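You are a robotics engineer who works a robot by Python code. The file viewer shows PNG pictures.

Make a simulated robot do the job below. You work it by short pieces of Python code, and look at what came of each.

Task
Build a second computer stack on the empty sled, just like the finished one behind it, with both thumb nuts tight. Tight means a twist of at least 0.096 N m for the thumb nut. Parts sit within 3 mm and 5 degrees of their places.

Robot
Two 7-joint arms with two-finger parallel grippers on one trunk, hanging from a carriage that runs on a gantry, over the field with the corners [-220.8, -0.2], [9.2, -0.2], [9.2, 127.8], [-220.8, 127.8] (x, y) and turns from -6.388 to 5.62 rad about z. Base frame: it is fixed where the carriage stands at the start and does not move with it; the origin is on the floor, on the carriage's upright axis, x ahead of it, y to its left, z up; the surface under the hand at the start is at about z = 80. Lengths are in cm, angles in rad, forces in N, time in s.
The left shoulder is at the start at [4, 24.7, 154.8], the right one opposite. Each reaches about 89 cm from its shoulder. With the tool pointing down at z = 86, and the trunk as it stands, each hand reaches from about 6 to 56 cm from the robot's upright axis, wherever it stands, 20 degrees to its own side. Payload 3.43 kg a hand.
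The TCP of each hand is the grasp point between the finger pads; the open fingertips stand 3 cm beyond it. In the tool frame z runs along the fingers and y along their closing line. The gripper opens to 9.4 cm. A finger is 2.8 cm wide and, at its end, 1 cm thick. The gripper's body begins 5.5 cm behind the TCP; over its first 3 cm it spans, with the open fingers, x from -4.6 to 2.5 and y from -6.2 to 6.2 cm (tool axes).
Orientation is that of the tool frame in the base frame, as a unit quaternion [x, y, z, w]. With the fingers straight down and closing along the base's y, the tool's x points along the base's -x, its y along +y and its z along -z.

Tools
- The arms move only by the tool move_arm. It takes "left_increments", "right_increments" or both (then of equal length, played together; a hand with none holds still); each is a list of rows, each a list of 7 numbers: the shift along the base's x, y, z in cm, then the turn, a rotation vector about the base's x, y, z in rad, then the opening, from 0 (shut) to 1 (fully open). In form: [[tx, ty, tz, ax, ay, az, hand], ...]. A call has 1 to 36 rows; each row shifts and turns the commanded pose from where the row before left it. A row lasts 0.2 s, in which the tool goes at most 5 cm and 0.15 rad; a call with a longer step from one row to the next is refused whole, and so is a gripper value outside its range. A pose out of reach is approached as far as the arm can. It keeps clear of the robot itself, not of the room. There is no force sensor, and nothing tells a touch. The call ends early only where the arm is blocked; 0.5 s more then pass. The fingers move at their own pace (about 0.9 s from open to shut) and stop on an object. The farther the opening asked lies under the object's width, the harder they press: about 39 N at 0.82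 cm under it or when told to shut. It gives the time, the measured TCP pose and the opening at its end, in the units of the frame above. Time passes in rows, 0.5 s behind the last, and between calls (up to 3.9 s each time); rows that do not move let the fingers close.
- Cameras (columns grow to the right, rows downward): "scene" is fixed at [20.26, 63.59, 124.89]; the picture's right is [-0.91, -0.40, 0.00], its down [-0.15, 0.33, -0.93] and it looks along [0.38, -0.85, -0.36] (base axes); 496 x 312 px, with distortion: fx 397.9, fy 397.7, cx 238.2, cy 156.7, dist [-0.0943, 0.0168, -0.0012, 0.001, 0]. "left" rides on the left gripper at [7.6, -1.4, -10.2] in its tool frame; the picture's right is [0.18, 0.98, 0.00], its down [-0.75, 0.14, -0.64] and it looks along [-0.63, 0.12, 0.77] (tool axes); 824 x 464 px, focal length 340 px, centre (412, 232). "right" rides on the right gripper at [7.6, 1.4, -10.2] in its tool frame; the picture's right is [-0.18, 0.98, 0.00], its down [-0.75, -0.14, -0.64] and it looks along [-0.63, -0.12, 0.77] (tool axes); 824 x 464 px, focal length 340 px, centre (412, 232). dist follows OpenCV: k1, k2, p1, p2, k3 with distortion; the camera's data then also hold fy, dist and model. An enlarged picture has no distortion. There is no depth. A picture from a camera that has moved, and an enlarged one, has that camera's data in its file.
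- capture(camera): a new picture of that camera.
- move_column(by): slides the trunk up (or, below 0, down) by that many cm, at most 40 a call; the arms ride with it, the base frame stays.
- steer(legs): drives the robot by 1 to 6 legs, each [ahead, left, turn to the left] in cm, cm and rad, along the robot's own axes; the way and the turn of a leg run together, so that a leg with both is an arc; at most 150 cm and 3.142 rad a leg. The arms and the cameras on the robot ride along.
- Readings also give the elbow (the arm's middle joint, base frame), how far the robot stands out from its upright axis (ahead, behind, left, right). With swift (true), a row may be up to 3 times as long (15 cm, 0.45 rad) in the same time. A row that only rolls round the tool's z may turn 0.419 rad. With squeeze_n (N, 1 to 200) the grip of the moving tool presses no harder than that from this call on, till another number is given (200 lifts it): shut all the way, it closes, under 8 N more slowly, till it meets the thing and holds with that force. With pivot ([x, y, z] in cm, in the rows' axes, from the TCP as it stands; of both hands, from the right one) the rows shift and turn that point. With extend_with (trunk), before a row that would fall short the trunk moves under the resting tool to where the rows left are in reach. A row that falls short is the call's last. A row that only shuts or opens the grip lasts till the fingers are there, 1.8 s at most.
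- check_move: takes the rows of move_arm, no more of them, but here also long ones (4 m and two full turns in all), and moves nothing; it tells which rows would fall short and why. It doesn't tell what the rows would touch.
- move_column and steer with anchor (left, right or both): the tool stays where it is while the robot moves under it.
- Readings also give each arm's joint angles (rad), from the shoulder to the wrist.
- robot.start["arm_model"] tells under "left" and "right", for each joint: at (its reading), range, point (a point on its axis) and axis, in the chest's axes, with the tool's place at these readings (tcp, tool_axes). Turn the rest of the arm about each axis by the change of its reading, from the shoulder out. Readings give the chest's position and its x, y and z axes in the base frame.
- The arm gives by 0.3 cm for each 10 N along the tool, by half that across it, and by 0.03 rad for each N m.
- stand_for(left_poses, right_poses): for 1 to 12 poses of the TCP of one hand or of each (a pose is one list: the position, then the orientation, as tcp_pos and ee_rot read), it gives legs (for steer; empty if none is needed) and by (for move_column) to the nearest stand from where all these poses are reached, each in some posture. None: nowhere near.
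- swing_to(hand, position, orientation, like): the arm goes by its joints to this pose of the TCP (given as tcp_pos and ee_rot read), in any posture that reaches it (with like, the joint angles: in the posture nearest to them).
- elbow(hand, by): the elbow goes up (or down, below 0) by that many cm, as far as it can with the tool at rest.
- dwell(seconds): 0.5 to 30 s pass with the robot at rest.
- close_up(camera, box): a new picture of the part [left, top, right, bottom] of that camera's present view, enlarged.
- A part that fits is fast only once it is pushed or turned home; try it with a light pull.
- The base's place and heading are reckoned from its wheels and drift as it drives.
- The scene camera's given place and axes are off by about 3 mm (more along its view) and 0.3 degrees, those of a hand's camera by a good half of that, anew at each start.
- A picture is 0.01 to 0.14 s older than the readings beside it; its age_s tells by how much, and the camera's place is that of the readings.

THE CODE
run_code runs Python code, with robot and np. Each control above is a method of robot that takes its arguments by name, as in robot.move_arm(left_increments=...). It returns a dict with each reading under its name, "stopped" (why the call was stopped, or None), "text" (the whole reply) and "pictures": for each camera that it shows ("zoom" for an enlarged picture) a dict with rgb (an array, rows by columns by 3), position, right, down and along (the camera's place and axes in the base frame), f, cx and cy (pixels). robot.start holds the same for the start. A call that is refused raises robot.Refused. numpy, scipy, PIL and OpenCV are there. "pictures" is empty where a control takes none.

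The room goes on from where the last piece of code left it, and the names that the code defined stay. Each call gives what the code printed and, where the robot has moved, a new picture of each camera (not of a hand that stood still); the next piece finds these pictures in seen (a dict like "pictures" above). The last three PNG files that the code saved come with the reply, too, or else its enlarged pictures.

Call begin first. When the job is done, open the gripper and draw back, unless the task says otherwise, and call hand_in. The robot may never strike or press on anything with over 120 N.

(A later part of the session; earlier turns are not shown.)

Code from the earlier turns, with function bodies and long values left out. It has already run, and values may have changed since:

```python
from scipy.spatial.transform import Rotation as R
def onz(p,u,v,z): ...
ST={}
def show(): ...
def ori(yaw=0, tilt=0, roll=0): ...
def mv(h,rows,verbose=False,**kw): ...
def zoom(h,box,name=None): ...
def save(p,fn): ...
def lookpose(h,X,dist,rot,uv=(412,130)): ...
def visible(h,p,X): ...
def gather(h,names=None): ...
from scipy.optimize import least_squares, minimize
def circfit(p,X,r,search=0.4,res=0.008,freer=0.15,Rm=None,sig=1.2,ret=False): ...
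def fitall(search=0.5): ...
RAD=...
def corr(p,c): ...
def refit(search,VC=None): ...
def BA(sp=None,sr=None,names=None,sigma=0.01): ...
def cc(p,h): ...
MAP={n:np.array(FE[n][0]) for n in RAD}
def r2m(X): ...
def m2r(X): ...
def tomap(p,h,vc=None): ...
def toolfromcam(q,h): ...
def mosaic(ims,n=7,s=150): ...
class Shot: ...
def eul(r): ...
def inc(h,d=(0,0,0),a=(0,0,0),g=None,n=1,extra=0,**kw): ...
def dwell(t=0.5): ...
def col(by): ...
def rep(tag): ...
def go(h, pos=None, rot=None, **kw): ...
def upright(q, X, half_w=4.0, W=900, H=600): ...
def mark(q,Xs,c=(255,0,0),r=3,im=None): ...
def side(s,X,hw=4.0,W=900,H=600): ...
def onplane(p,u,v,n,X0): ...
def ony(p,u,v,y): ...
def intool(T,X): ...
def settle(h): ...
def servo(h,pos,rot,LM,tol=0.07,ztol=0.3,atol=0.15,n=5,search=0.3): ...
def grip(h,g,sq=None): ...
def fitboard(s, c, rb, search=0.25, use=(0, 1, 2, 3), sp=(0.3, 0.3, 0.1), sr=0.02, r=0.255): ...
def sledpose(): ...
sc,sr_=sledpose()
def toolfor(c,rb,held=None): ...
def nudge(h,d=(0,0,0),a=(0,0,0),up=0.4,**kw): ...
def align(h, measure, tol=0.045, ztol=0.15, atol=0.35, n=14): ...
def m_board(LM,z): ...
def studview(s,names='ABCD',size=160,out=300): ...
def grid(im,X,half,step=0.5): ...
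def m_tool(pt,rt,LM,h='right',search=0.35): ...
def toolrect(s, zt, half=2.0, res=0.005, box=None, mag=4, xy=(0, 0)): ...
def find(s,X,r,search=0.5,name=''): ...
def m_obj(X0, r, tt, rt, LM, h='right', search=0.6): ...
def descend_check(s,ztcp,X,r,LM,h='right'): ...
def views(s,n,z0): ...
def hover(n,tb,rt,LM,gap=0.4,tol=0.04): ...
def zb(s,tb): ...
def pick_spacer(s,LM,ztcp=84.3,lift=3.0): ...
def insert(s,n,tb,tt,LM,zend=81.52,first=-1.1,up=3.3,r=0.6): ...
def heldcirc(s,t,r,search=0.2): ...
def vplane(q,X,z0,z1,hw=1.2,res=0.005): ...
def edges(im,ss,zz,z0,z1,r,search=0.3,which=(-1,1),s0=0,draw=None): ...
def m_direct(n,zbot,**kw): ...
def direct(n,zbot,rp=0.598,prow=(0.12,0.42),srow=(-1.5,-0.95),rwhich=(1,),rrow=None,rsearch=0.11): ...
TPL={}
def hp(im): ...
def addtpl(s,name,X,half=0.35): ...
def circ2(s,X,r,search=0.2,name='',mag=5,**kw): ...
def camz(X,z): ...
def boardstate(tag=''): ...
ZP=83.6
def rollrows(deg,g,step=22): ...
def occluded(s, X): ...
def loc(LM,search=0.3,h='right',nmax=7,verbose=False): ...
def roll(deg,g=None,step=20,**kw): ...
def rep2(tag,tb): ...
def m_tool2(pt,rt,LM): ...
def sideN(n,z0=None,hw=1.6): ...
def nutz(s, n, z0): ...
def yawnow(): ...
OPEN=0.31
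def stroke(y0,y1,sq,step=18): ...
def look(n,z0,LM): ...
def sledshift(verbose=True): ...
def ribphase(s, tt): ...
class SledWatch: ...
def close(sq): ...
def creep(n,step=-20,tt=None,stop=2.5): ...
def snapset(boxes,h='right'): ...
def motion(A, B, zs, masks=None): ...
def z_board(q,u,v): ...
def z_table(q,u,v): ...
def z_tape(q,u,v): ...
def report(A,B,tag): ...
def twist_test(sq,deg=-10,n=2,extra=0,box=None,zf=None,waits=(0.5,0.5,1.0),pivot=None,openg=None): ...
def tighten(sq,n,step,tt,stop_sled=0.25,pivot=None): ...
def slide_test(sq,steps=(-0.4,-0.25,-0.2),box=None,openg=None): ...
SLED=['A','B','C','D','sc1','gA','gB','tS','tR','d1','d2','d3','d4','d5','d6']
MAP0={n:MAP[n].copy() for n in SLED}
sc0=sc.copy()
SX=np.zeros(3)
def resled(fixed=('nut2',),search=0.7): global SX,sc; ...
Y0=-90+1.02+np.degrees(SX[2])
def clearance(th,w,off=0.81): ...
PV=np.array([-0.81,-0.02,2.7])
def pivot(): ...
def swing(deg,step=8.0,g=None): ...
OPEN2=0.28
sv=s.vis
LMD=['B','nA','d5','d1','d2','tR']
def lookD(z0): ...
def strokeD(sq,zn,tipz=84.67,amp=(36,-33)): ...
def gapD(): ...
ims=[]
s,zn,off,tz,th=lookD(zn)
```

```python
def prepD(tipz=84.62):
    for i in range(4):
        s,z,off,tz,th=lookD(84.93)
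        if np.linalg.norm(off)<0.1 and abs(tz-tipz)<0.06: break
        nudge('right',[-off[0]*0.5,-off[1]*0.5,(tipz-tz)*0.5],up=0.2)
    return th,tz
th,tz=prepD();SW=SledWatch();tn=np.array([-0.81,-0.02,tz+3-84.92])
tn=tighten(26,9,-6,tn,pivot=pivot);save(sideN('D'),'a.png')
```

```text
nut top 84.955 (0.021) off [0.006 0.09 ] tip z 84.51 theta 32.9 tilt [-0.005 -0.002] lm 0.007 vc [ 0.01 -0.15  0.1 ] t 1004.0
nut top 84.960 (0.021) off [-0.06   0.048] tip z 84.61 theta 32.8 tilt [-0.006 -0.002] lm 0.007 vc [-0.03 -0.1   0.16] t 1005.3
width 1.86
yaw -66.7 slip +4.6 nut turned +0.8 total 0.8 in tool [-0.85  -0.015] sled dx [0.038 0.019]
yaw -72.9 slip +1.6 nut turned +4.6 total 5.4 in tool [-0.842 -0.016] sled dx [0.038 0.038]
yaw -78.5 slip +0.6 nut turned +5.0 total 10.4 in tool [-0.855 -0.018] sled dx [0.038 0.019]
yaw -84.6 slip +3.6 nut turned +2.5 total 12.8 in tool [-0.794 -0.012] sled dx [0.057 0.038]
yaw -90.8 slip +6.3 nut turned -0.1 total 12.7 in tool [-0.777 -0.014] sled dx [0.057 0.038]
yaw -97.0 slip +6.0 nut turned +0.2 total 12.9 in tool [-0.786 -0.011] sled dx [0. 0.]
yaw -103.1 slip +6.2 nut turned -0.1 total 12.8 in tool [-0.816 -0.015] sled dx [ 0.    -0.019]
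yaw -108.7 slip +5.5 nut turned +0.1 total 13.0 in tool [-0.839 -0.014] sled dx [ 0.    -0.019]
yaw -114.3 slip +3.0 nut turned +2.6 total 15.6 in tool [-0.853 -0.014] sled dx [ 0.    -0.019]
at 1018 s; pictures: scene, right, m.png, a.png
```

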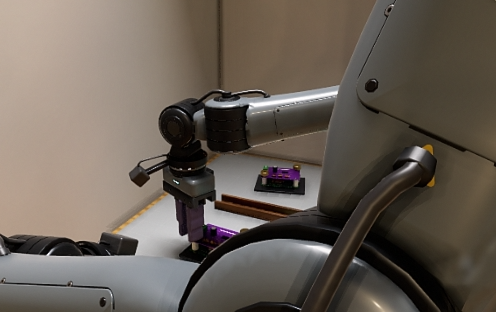

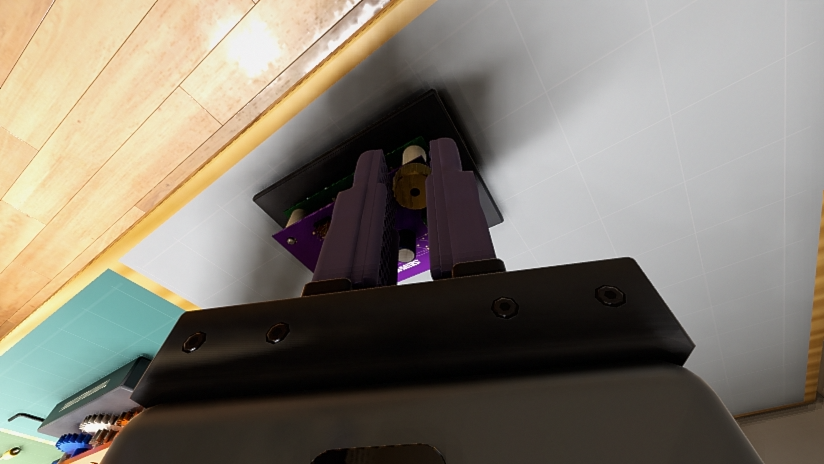

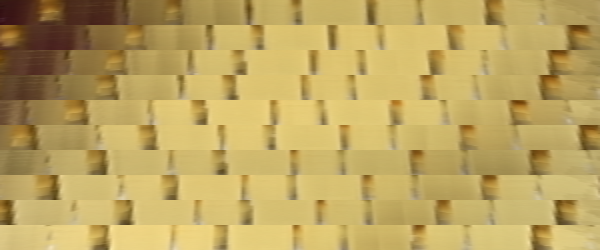

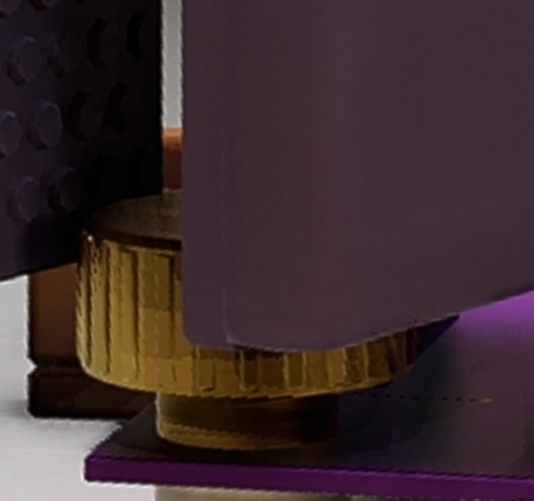

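```python
grip('right',OPEN2);swing(Y0+33-yawnow())
th,tz=prepD();SW=SledWatch();tn=np.array([-0.81,-0.02,tz+3-84.92])
tn=tighten(40,9,-6,tn,pivot=pivot);grip('right',OPEN2)
```

```text
width 2.66
nut top 84.972 (0.020) off [0.093 0.001] tip z 84.73 theta 33.4 tilt [-0.009 -0.003] lm 0.007 vc [-0.1  -0.14 -0.11] t 1022.1
nut top 84.965 (0.017) off [0.076 0.058] tip z 84.70 theta 33.4 tilt [-0.009 -0.003] lm 0.007 vc [-0.09 -0.15 -0.11] t 1023.4
nut top 84.965 (0.017) off [-0.009  0.023] tip z 84.65 theta 33.4 tilt [-0.008 -0.002] lm 0.006 vc [-0.04 -0.04  0.13] t 1024.8
width 1.85
yaw -66.2 slip +3.1 nut turned +2.8 total 2.8 in tool [-0.859 -0.009] sled dx [-0.019 -0.019]
yaw -72.3 slip +5.9 nut turned +0.2 total 3.0 in tool [-0.832 -0.009] sled dx [-0.019 -0.019]
yaw -78.6 slip +5.8 nut turned +0.4 total 3.4 in tool [-0.816 -0.015] sled dx [0. 0.]
yaw -84.0 slip +4.9 nut turned +0.6 total 4.0 in tool [-0.829 -0.016] sled dx [-0.019 -0.019]
yaw -90.3 slip +6.1 nut turned +0.2 total 4.1 in tool [-0.891 -0.011] sled dx [-0.019 -0.019]
yaw -96.2 slip +5.9 nut turned +0.1 total 4.2 in tool [-0.864 -0.013] sled dx [0. 0.]
yaw -102.5 slip +6.2 nut turned +0.1 total 4.3 in tool [-0.875 -0.015] sled dx [-0.019  0.   ]
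yaw -108.6 slip +5.9 nut turned +0.1 total 4.4 in tool [-0.869 -0.021] sled dx [-0.019  0.   ]
yaw -114.0 slip +5.9 nut turned -0.4 total 4.0 in tool [-0.895 -0.022] sled dx [-0.019  0.   ]
width 2.63
at 1039 s; pictures: scene, right, m.png
```

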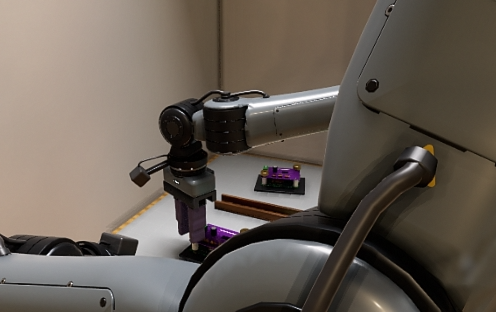

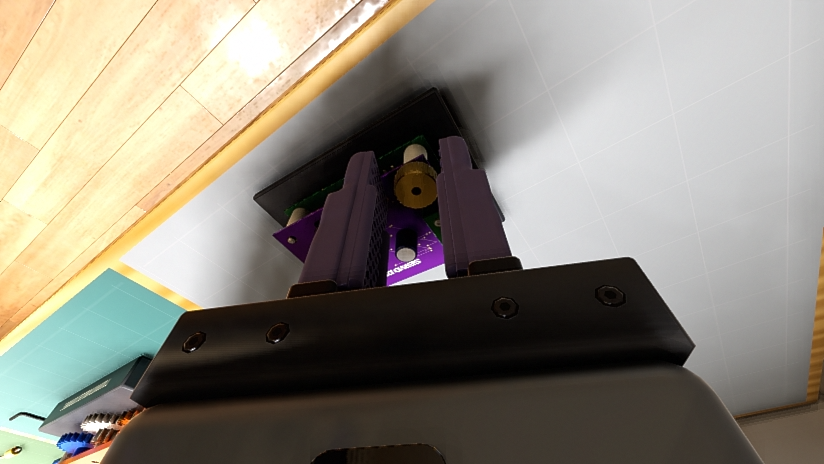

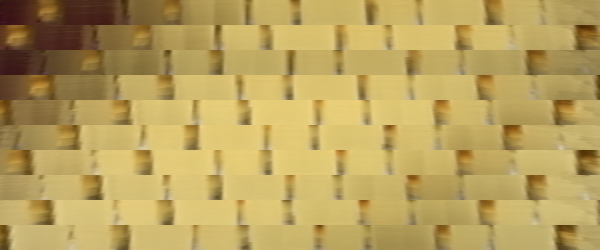

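```python
swing(Y0+33-yawnow());th,tz=prepD(84.66)
def z_board2(q,u,v):
    X=onz(q,u,v,ZP);d=R.from_euler('z',-(Y0+90),degrees=True).apply(X-sc)[:2]
    return X if (-2.9<d[0]<0.3 and -2.9<d[1]<1.5) else None
box=[200,130,340,230];print(close(40));dwell(0.5);Z=[zoom('right',box)];tot=mov=0
for d in(-0.25,-0.1,-0.1,-0.08,-0.08):
    col(d);tot+=d;dwell(0.5);Z.append(zoom('right',box));x,sd,n,sg=motion([Z[-2]],[Z[-1]],[z_board2]);mov+=x[2];print(f'column {tot:.2f} tool moved {mov:.3f} force {(mov-tot)/0.03:.1f} N',n,round(sg,2))
    if mov<-0.09: break
col(mov-tot);dwell();grip('right',OPEN2);col(-mov);save(Z[-1],'a.png')
```

```text
nut top 84.994 (0.025) off [-0.073 -0.036] tip z 84.62 theta 33.3 tilt [-0.003  0.001] lm 0.007 vc [-0.03 -0.14  0.17] t 1041.5
1.83
column -0.25 tool moved -0.004 force 8.2 N 64 0.03
column -0.35 tool moved -0.006 force 11.5 N 65 0.03
column -0.45 tool moved -0.007 force 14.8 N 64 0.02
column -0.53 tool moved -0.008 force 17.4 N 66 0.02
column -0.61 tool moved -0.012 force 19.9 N 64 0.02
width 2.62
at 1053 s; pictures: scene, right, a.png
```

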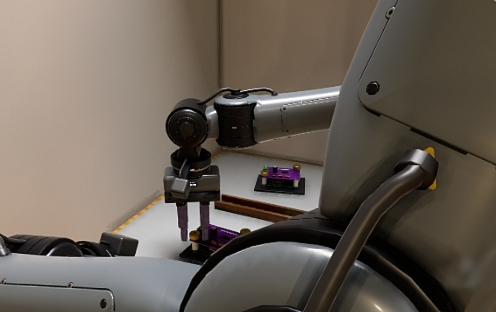

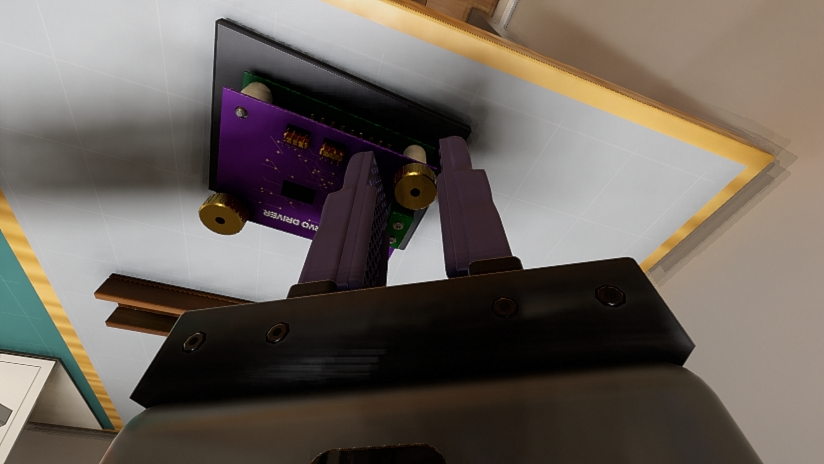

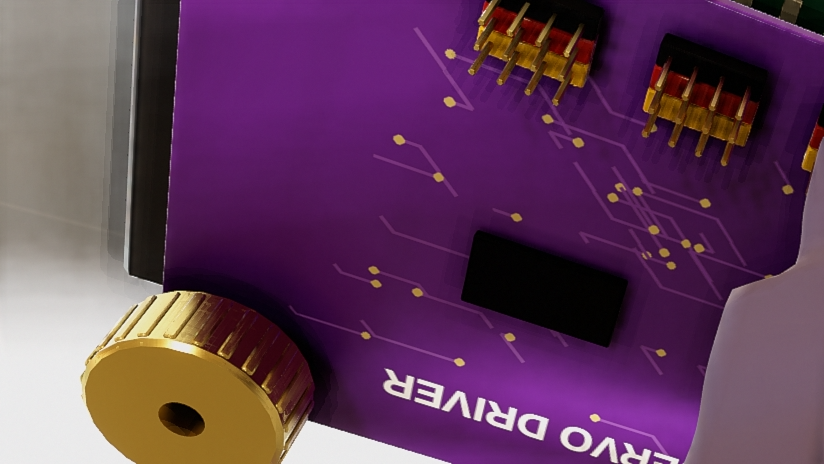

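```python
col(1.5);inc('right',(0,0,1.5));go('right',[48.7,6.1,89.5],ori(-3.6),g=0.88);settle('right')
MAP0['nD']=np.array([MAP0['D'][0],MAP0['D'][1],84.93]);MAP['nD'][2]=84.93;MAP['nA'][2]=MAP0['nA'][2]=84.92;SLED.append('nD')
def tf(x,Pn): c,s_=np.cos(x[2]),np.sin(x[2]);d=np.atleast_2d(Pn)-sc0[:2];return sc0[:2]+x[:2]+d@np.array([[c,s_],[-s_,c]])
def sledpose2(search=0.45):
    global SX,sc
    s=Shot('right');A=[];B=[]
    for n in['nA','nD','B','C']:
        if visible('right',s.cam(),MAP[n]):
            F=s.circ(MAP[n],RAD[n],search if n[0]=='n' else 0.12,n)
            if n[0]=='n': F=s.circ(F['X'],RAD[n],0.05,n)
            A.append(MAP0[n][:2]);B.append(F['X'][:2])
            if n=='nD':
                x=least_squares(lambda x:(tf(x,np.array(A))-np.array(B)).ravel(),SX).x
                for m in('B','C'): MAP[m][:2]=tf(x,MAP0[m][:2])[0]
    A,B=np.array(A),np.array(B);o=least_squares(lambda x:(tf(x,A)-B).ravel(),SX,loss='cauchy',f_scale=0.03);SX=o.x
    for n in SLED: MAP[n][:2]=tf(SX,MAP0[n][:2])[0]
    sc=sc0.copy();sc[:2]+=SX[:2];print('sled shift',SX[:2],'turn',round(np.degrees(SX[2]),2),'res',np.abs(o.fun).max().round(3));return s
xs=[]
for i in range(3):
    s=sledpose2();xs.append(SX.copy());nudge('right',up=0.5)
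save(mosaic(s.vis),'m.png');show()
sl=Shot('left');U=side(sl,[48.7,6.1,82.8],7.5,1300,600);save(U,'a.png')
```

```text
sled shift [-0.131 -0.45 ] turn -5.3 res 0.027
sled shift [-0.135 -0.447] turn -5.3 res 0.026
sled shift [-0.066 -0.389] turn -5.23 res 0.052
left [48.93 28.37 92.75] z [ 0.003 -0.818 -0.575] y [1.    0.003 0.002] w 9.38 elb [21.55, 51.04, 114.8] q [0.187, 0.311, -0.161, 1.216, -1.415, -0.255, -0.18]
right [48.79  6.21 89.48] z [ 0.  0. -1.] y [0.066 0.998 0.   ] w 8.3 elb [16.21, -7.18, 112.4] q [0.026, 0.002, -0.288, 1.525, -0.473, -1.548, 0.824]
t 1061.3 chest [8.27, 16.85, 146.16] base [8.47, 16.71, -0.005]
at 1061 s; pictures: scene, right, left, m.png, a.png
```

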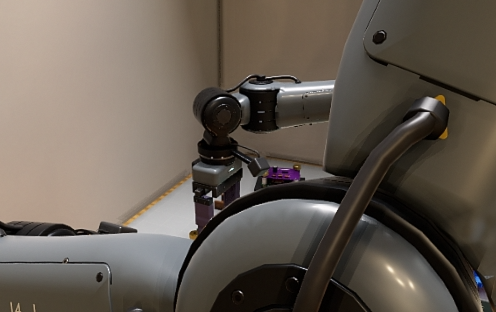

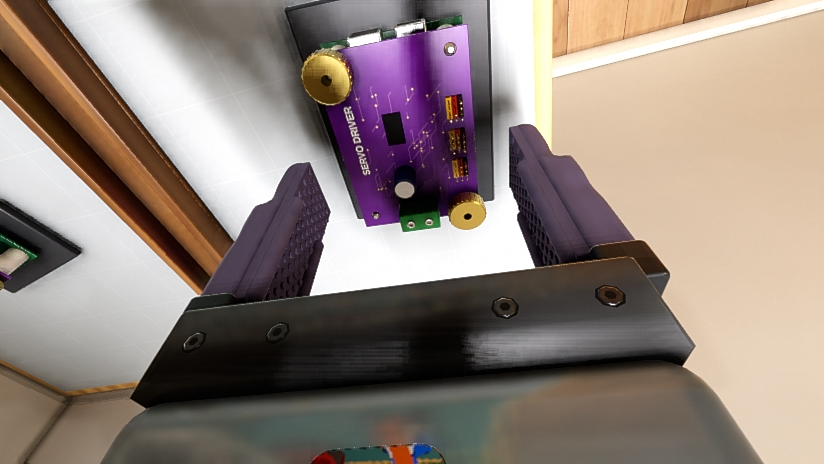

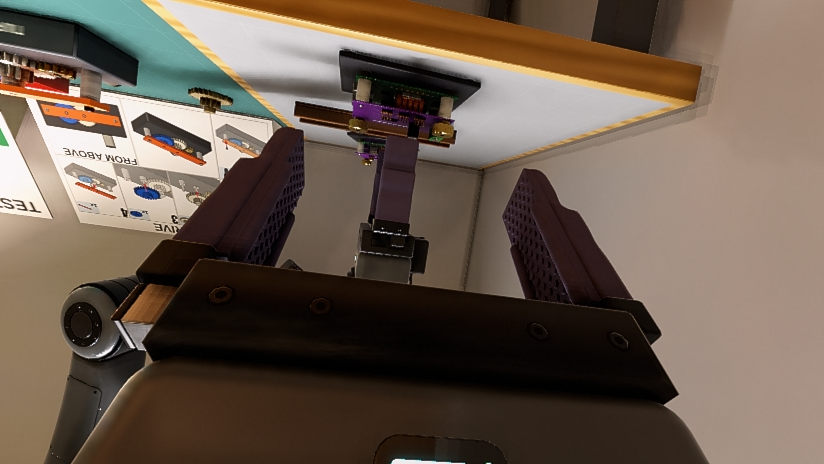

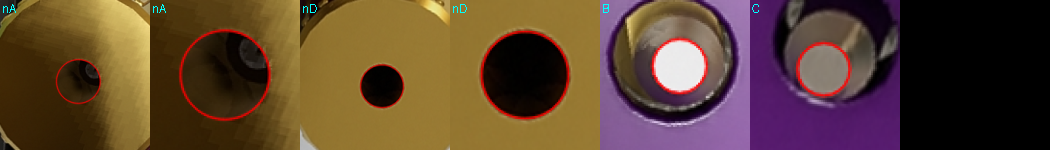

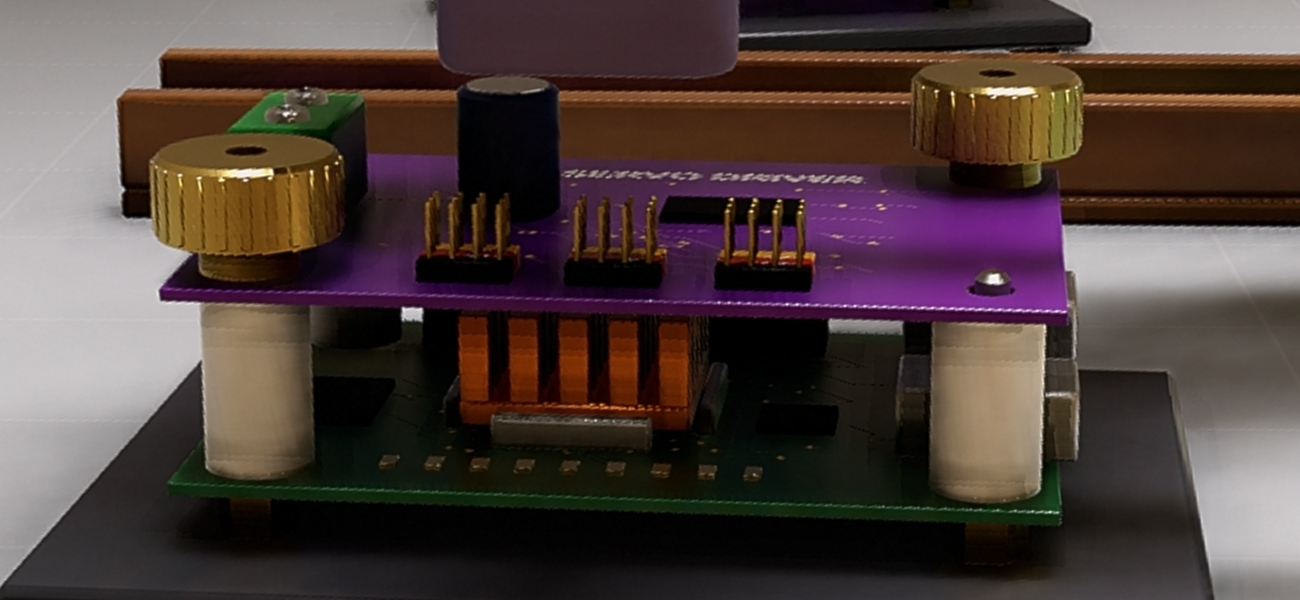

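```python
xm=np.mean(xs,0);rt=ori(1.02+np.degrees(xm[2]));pt=np.array([sc0[0]+xm[0],sc0[1]+xm[1],88.0])
ok,e,s=align('right',m_tool([sc[0],sc[1],88.0],rt,['nA','nD','B','C']),tol=0.08,ztol=0.3,atol=0.4);print(ok,s.err)
col(84.22-s.tool()[0][2]);dwell()
s=Shot('right').locate(['nA','B','C','nD'],0.2);T=s.tool();print(T[0]-sc,eul(T[1]));assert np.linalg.norm((T[0]-sc)[:2])<0.2
grip('right',0.77,20);grip('right',0,20)
inc('right',(-xm[0],-xm[1],0),(0,0,-np.degrees(xm[2])),n=5,extra=2);dwell(1)
grip('right',0.88);col(5.0);dwell()
SX=np.zeros(3)
for n in SLED: MAP[n][:2]=MAP0[n][:2]
for i in range(2):
    s=sledpose2();nudge('right',up=0.5)
save(mosaic(s.vis),'m.png')
```

```text
{'nA': 0.005, 'nD': 0.031, 'B': 0.004, 'C': 0.01}
 align 0 [-0.004 -0.247 -1.401] [-0.084  0.017 -0.525]
{'nA': 0.009, 'nD': 0.008, 'B': 0.006, 'C': 0.024}
 align 1 [0.038 0.022 0.121] [ 0.078 -0.154 -0.52 ]
{'nA': 0.005, 'nD': 0.01, 'B': 0.005, 'C': 0.028}
 align 2 [ 0.01   0.112 -0.041] [-0.029 -0.145 -0.016]
{'nA': 0.005, 'nD': 0.01, 'B': 0.006, 'C': 0.029}
 align 3 [ 0.003  0.06  -0.005] [-0.037 -0.145 -0.013]
True {'nA': 0.005, 'nD': 0.01, 'B': 0.006, 'C': 0.029}
right vc [ 0.053 -0.016  0.042 -0.008  0.027  0.089] {'nA': 0.003, 'B': 0.002}
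[-0.027  0.004  0.073] [ 0.027  0.123 -4.336]
width 7.2
width 6.74
width 8.27
sled shift [-0.021 -0.188] turn -1.37 res 0.04
sled shift [ 0.038 -0.157] turn -1.39 res 0.04
at 1079 s; pictures: scene, right, left, m.png
```

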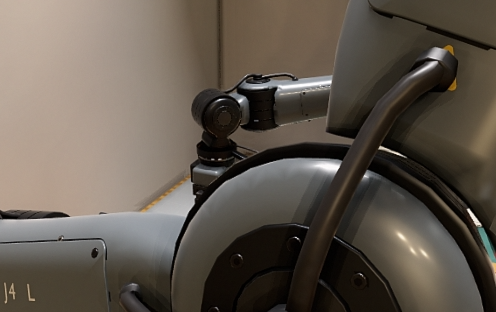

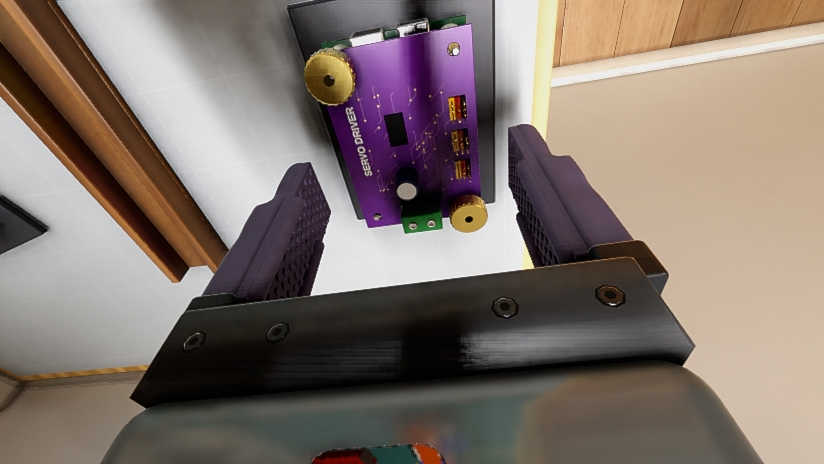

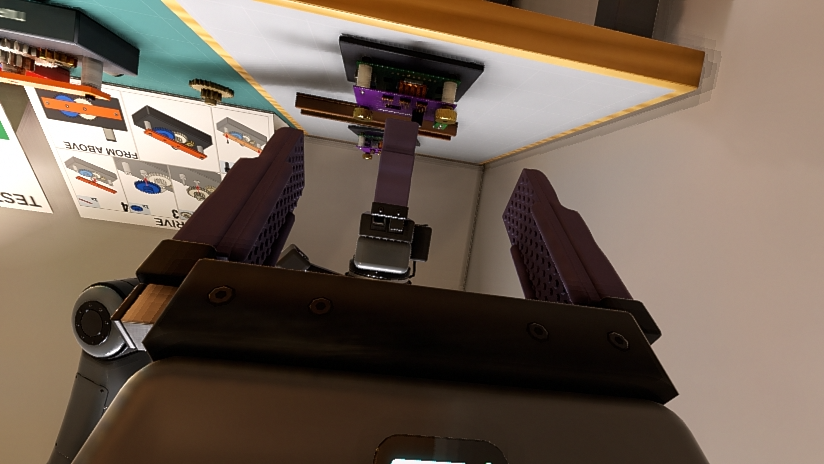

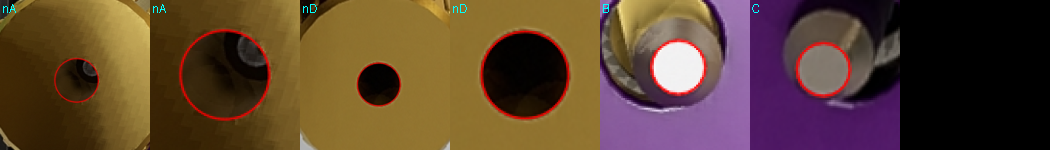

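```python
for n in['d4','d5','d1','d2','tR','tS','d6']:
    s=sledpose2() if n=='d4' else s
    if n=='d4': s.locate(['nA','nD','B','C'],0.1)
    F=s.circ(MAP[n],RAD[n],0.25,n);addtpl(s,n,F['X'],TPL[n][1])
rt=ori(-20);pt=np.array([MAP['A'][0],MAP['A'][1],89.3])
go('right',pt,rt,g=OPEN);settle('right')
LMA3=['B','nD','d4','d2','d5','nA']
ok,e,s=align('right',m_tool2(pt-[0,0,0.5],rt,LMA3),tol=0.06,ztol=0.25,atol=0.4);print(ok,s.err)
col(87.4-s.tool()[0][2]);dwell();s=loc(LMA3);T=s.tool();print(T[0]-MAP['nA'],s.err)
assert np.linalg.norm((T[0]-MAP['nA'])[:2])<0.2
SW=SledWatch();tn=np.array([0,-0.02,T[0][2]-84.92])
tn=tighten(28,7,-6,tn)
```

```text
sled shift [ 0.102 -0.17 ] turn -1.43 res 0.07
right vc [ 0.001 -0.042  0.09  -0.069  0.01  -0.108] {'nA': 0.006, 'nD': 0.025, 'B': 0.006, 'C': 0.01}
 align 0 [-0.045 -0.12  -0.439] [-0.073 -0.096  0.174]
 align 1 [ 0.024  0.005 -0.105] [0.077 0.001 0.154]
True {'B': 0.015, 'nD': 0.009, 'd4': 0.005, 'nA': 0.005}
[-0.027  0.034  2.437] {'B': 0.032, 'nA': 0.005}
width 1.88
yaw -25.8 slip +5.8 nut turned +0.1 total 0.1 in tool [-0.105 -0.026] sled dx [-0.019 -0.039]
yaw -31.8 slip +5.8 nut turned +0.2 total 0.3 in tool [-0.089 -0.023] sled dx [ 0.    -0.019]
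yaw -37.9 slip +6.8 nut turned -0.6 total -0.3 in tool [-0.02 -0.02] sled dx [-0.058 -0.077]
yaw -44.2 slip +6.3 nut turned -0.1 total -0.4 in tool [-0.006 -0.02 ] sled dx [-0.039 -0.058]
yaw -49.9 slip +5.5 nut turned +0.2 total -0.2 in tool [-0.    -0.022] sled dx [ 0.019 -0.019]
yaw -55.7 slip +5.1 nut turned +0.7 total 0.5 in tool [ 0.07 -0.02] sled dx [ 0.    -0.019]
yaw -61.8 slip +7.1 nut turned -0.9 total -0.5 in tool [ 0.072 -0.02 ] sled dx [ 0.    -0.019]
at 1095 s; pictures: scene, right, left, m.png
```

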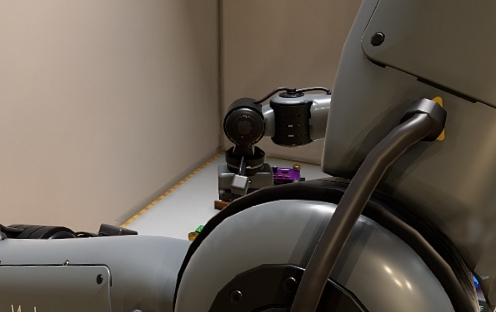

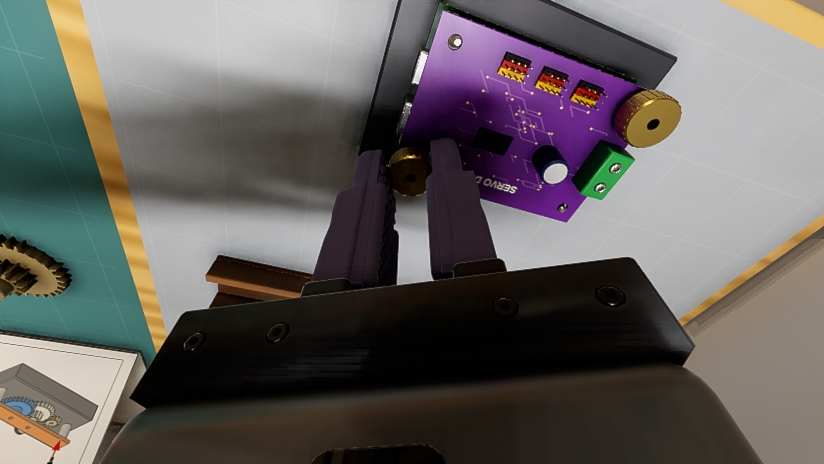

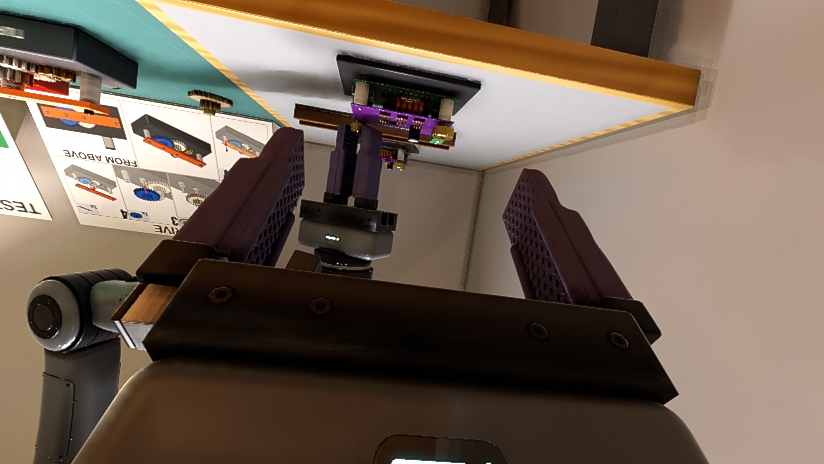

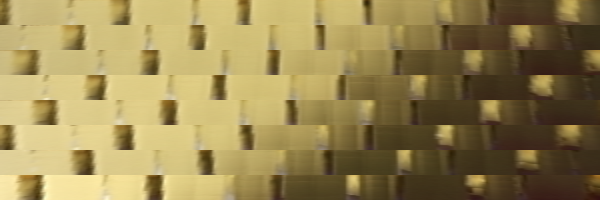

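```python
grip('right',OPEN);col(2.0);inc('right',(0,0,0.6))
go('right',[48.8,6.3,90.2],ori(-20),g=0.88);settle('right');s=sledpose2()
Y0=-90+1.02+np.degrees(SX[2]);rt=ori(Y0+33);pt=np.array([MAP['D'][0],MAP['D'][1],89.3-2.7])-rt.apply(PV)
go('right',pt+[0,0,0.7],rt,g=OPEN2);settle('right')
LMD=['B','nA','d5','d1','d2','tR']
ok,e,s=align('right',m_tool(pt,rt,LMD+['nD']),tol=0.08,ztol=0.2,atol=0.5);print(ok,s.err)
col(87.66-s.tool()[0][2]);dwell()
th,tz=prepD(84.63);SW=SledWatch();tn=np.array([-0.81,-0.02,tz+3-84.92])
tn=tighten(28,7,-6,tn,pivot=pivot);grip('right',OPEN2);col(2.0)
```

```text
width 2.9
sled shift [-0.063 -0.351] turn -2.0 res 0.062
{'B': 0.072, 'nA': 0.074, 'd5': 0.018, 'd1': 0.003, 'd2': 0.031, 'tR': 0.013, 'nD': 0.118}
 align 0 [-0.108 -0.201 -0.85 ] [ 0.004 -0.048  0.193]
{'B': 0.075, 'nA': 0.062, 'd5': 0.021, 'd1': 0.005, 'd2': 0.026, 'tR': 0.014, 'nD': 0.153}
 align 1 [-0.075 -0.049 -0.078] [-0.101  0.034  0.251]
{'B': 0.075, 'nA': 0.072, 'd5': 0.016, 'd1': 0.001, 'd2': 0.019, 'tR': 0.016, 'nD': 0.13}
 align 2 [0.021 0.045 0.07 ] [-0.057  0.063 -0.215]
True {'B': 0.075, 'nA': 0.072, 'd5': 0.016, 'd1': 0.001, 'd2': 0.019, 'tR': 0.016, 'nD': 0.13}
nut top 85.036 (0.145) off [ 0.007 -0.028] tip z 84.72 theta 33.0 tilt [-0.001  0.001] lm 0.013 vc [0.13 0.09 0.08] t 1107.4
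nut top 85.032 (0.149) off [ 0.001 -0.022] tip z 84.73 theta 33.0 tilt [-0.001  0.001] lm 0.013 vc [0.12 0.08 0.06] t 1108.7
nut top 85.021 (0.142) off [-0.017  0.   ] tip z 84.64 theta 33.1 tilt [-0.001  0.   ] lm 0.015 vc [0.23 0.08 0.08] t 1110.1
width 1.84
yaw -63.9 slip +5.1 nut turned +0.9 total 0.9 in tool [-0.933 -0.031] sled dx [-0.039 -0.078]
yaw -69.8 slip +5.5 nut turned +0.4 total 1.3 in tool [-0.95  -0.017] sled dx [-0.019 -0.039]
yaw -75.7 slip +6.0 nut turned -0.1 total 1.2 in tool [-0.976 -0.024] sled dx [-0.039 -0.078]
yaw -81.6 slip +4.4 nut turned +1.4 total 2.6 in tool [-0.954 -0.025] sled dx [-0.058 -0.097]
yaw -87.9 slip +6.3 nut turned -0.0 total 2.6 in tool [-0.928 -0.02 ] sled dx [ 0.019 -0.019]
yaw -93.6 slip +5.6 nut turned +0.1 total 2.8 in tool [-1.025 -0.02 ] sled dx [0.039 0.   ]
yaw -99.7 slip +6.1 nut turned -0.1 total 2.7 in tool [-1.072 -0.021] sled dx [ 0.    -0.039]
width 2.7
at 1124 s; pictures: scene, right, left, m.png
```

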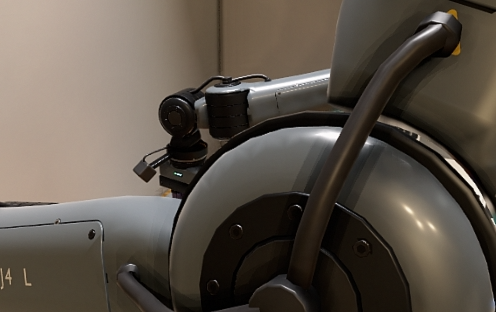

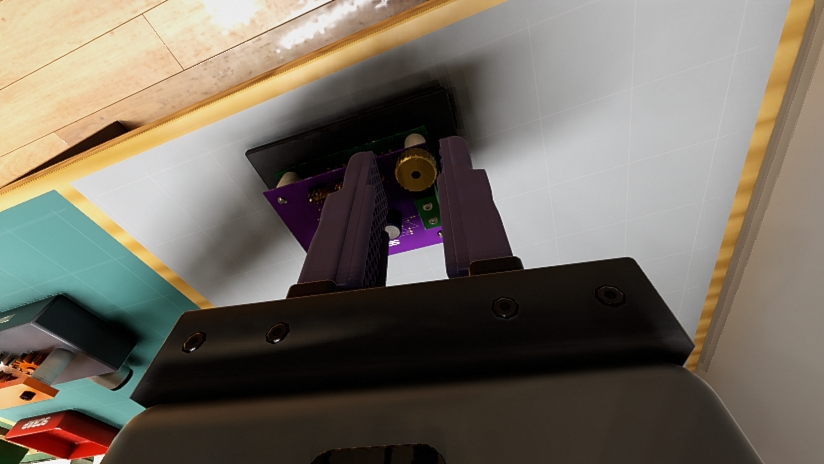

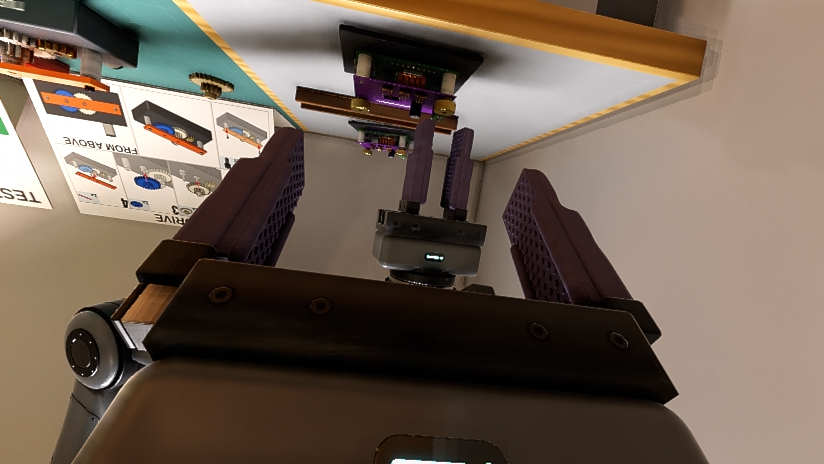

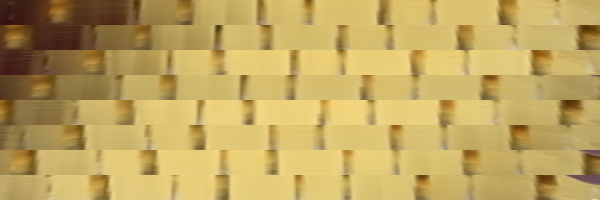

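```python
r = inc('right',(0,0,3),n=2)
r = inc('right',(0,0,0),n=1,g=1.0)
show()
```

```text
left [49.06 28.29 94.72] z [ 0.003 -0.818 -0.575] y [1.    0.003 0.002] w 9.38 elb [21.17, 51.27, 117.23] q [0.188, 0.311, -0.162, 1.213, -1.415, -0.255, -0.182]
right [53.12  9.55 92.51] z [-0.003  0.003 -1.   ] y [ 0.986 -0.168 -0.003] w 9.42 elb [19.84, -3.48, 115.22] q [0.147, -0.086, -0.449, 1.379, 0.374, -1.548, 1.819]
t 1126.1 chest [8.14, 16.74, 148.2] base [8.47, 16.71, -0.005]
at 1126 s; pictures: scene, right
```

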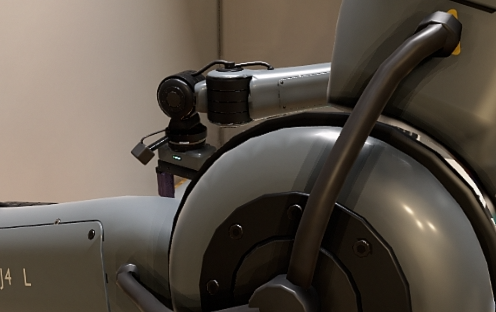

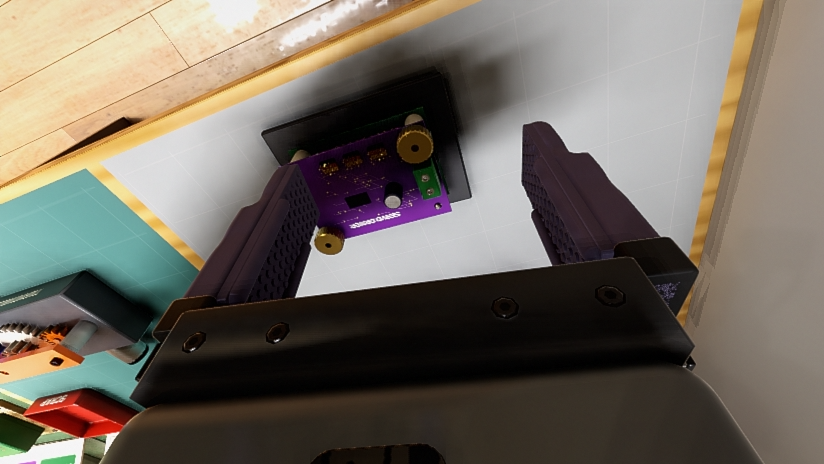

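```python
import inspect
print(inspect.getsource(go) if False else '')
inc('right',(0,0,3),n=1)
go('right',[52,6,96],ori(0))
show()
s=Shot('right'); l=Shot('left')
save(side(l,[48.8,6.3,82.8],7.5),'a.png')
```

```text
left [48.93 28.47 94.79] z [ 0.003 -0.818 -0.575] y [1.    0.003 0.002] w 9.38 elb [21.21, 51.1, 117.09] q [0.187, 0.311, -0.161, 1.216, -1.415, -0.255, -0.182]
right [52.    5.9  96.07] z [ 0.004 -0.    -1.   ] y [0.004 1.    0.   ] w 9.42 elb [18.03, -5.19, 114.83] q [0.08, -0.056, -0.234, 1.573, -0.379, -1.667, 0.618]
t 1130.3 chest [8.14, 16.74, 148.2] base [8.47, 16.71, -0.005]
at 1130 s; pictures: scene, right, a.png
```

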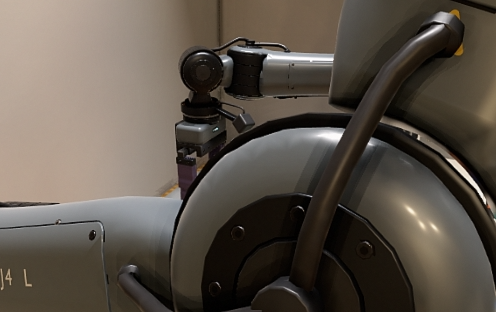

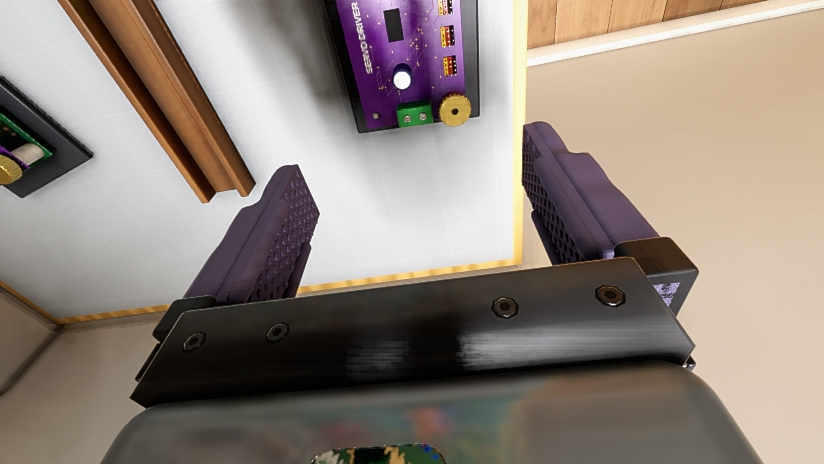

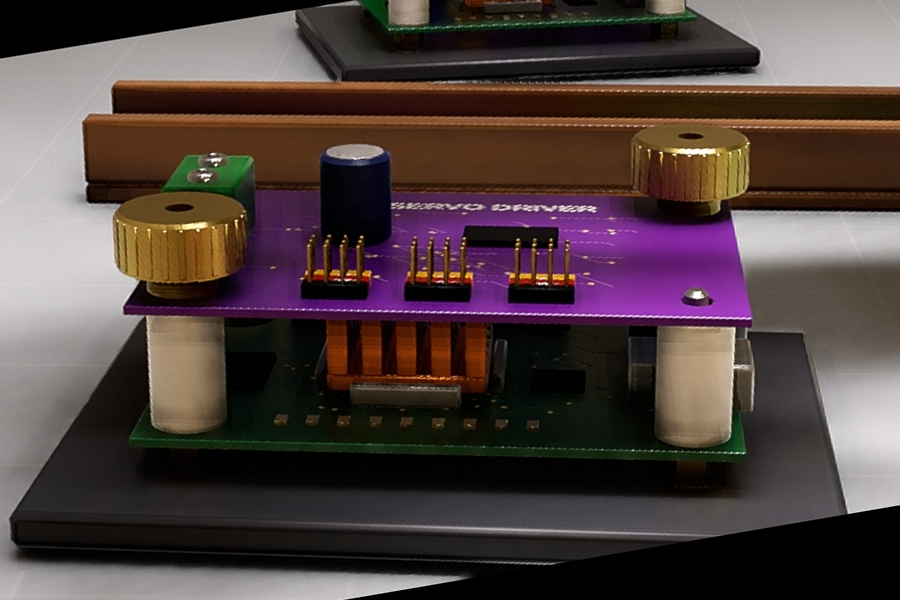

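```python
go('right',[46,-5,104],ori(0))
show()
s=Shot('right')
p=robot.capture(camera='left')['pictures']['left']
from PIL import Image
Image.fromarray(p['rgb']).save('b.png')
```

```text
right hand out of reach, approached as far as the arm can: row 5 (row 5: the arm would meet the robot's body; short by 3.0 cm and 0.0 rad)
left [48.93 28.46 94.79] z [ 0.003 -0.818 -0.575] y [1.    0.003 0.002] w 9.38 elb [21.39, 51.06, 117.44] q [0.187, 0.311, -0.162, 1.213, -1.414, -0.253, -0.183]
right [ 47.12  -2.88 102.47] z [-0.002  0.002 -1.   ] y [0.004 1.    0.002] w 9.42 elb [12.8, -2.93, 114.45] q [-0.091, -0.155, 0.066, 1.941, -0.504, -1.876, 0.405]
t 1131.7 chest [8.24, 16.8, 148.34] base [8.47, 16.71, -0.005]
at 1132 s; pictures: scene, right, b.png
```

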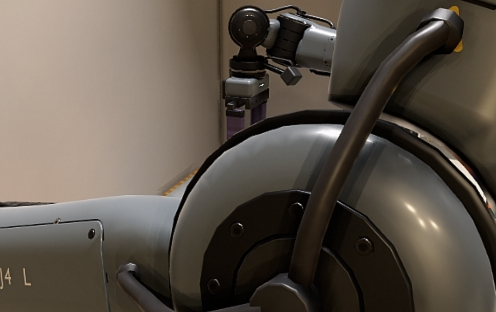

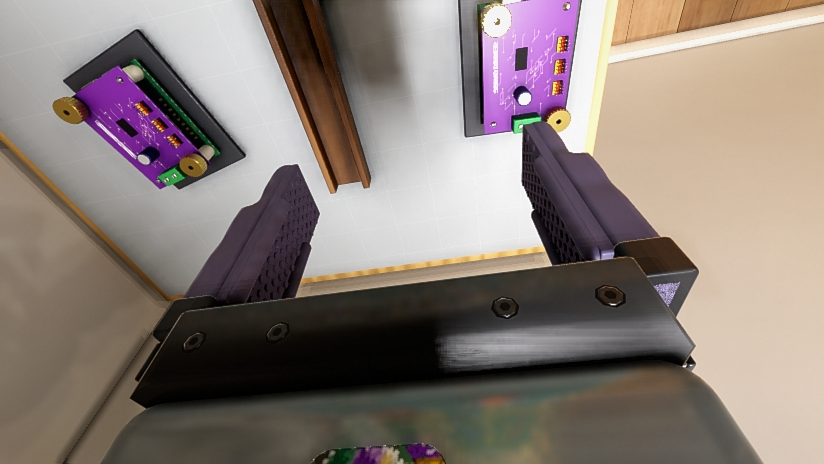

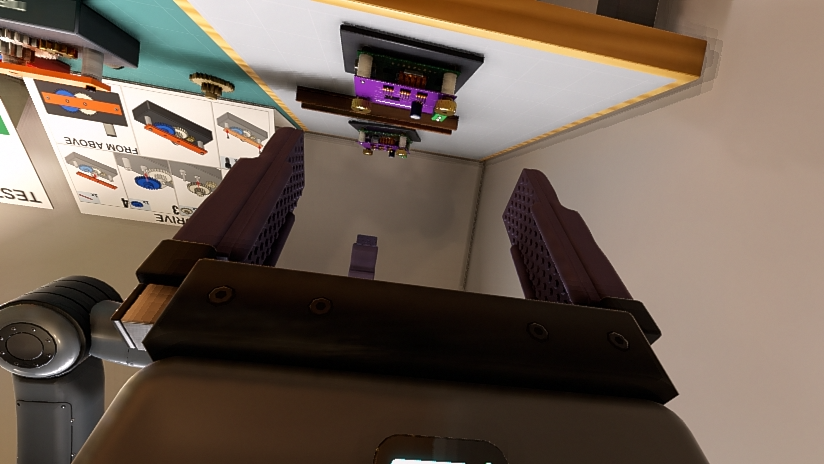

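Request:
hand_in()

```text
Handed in.
```

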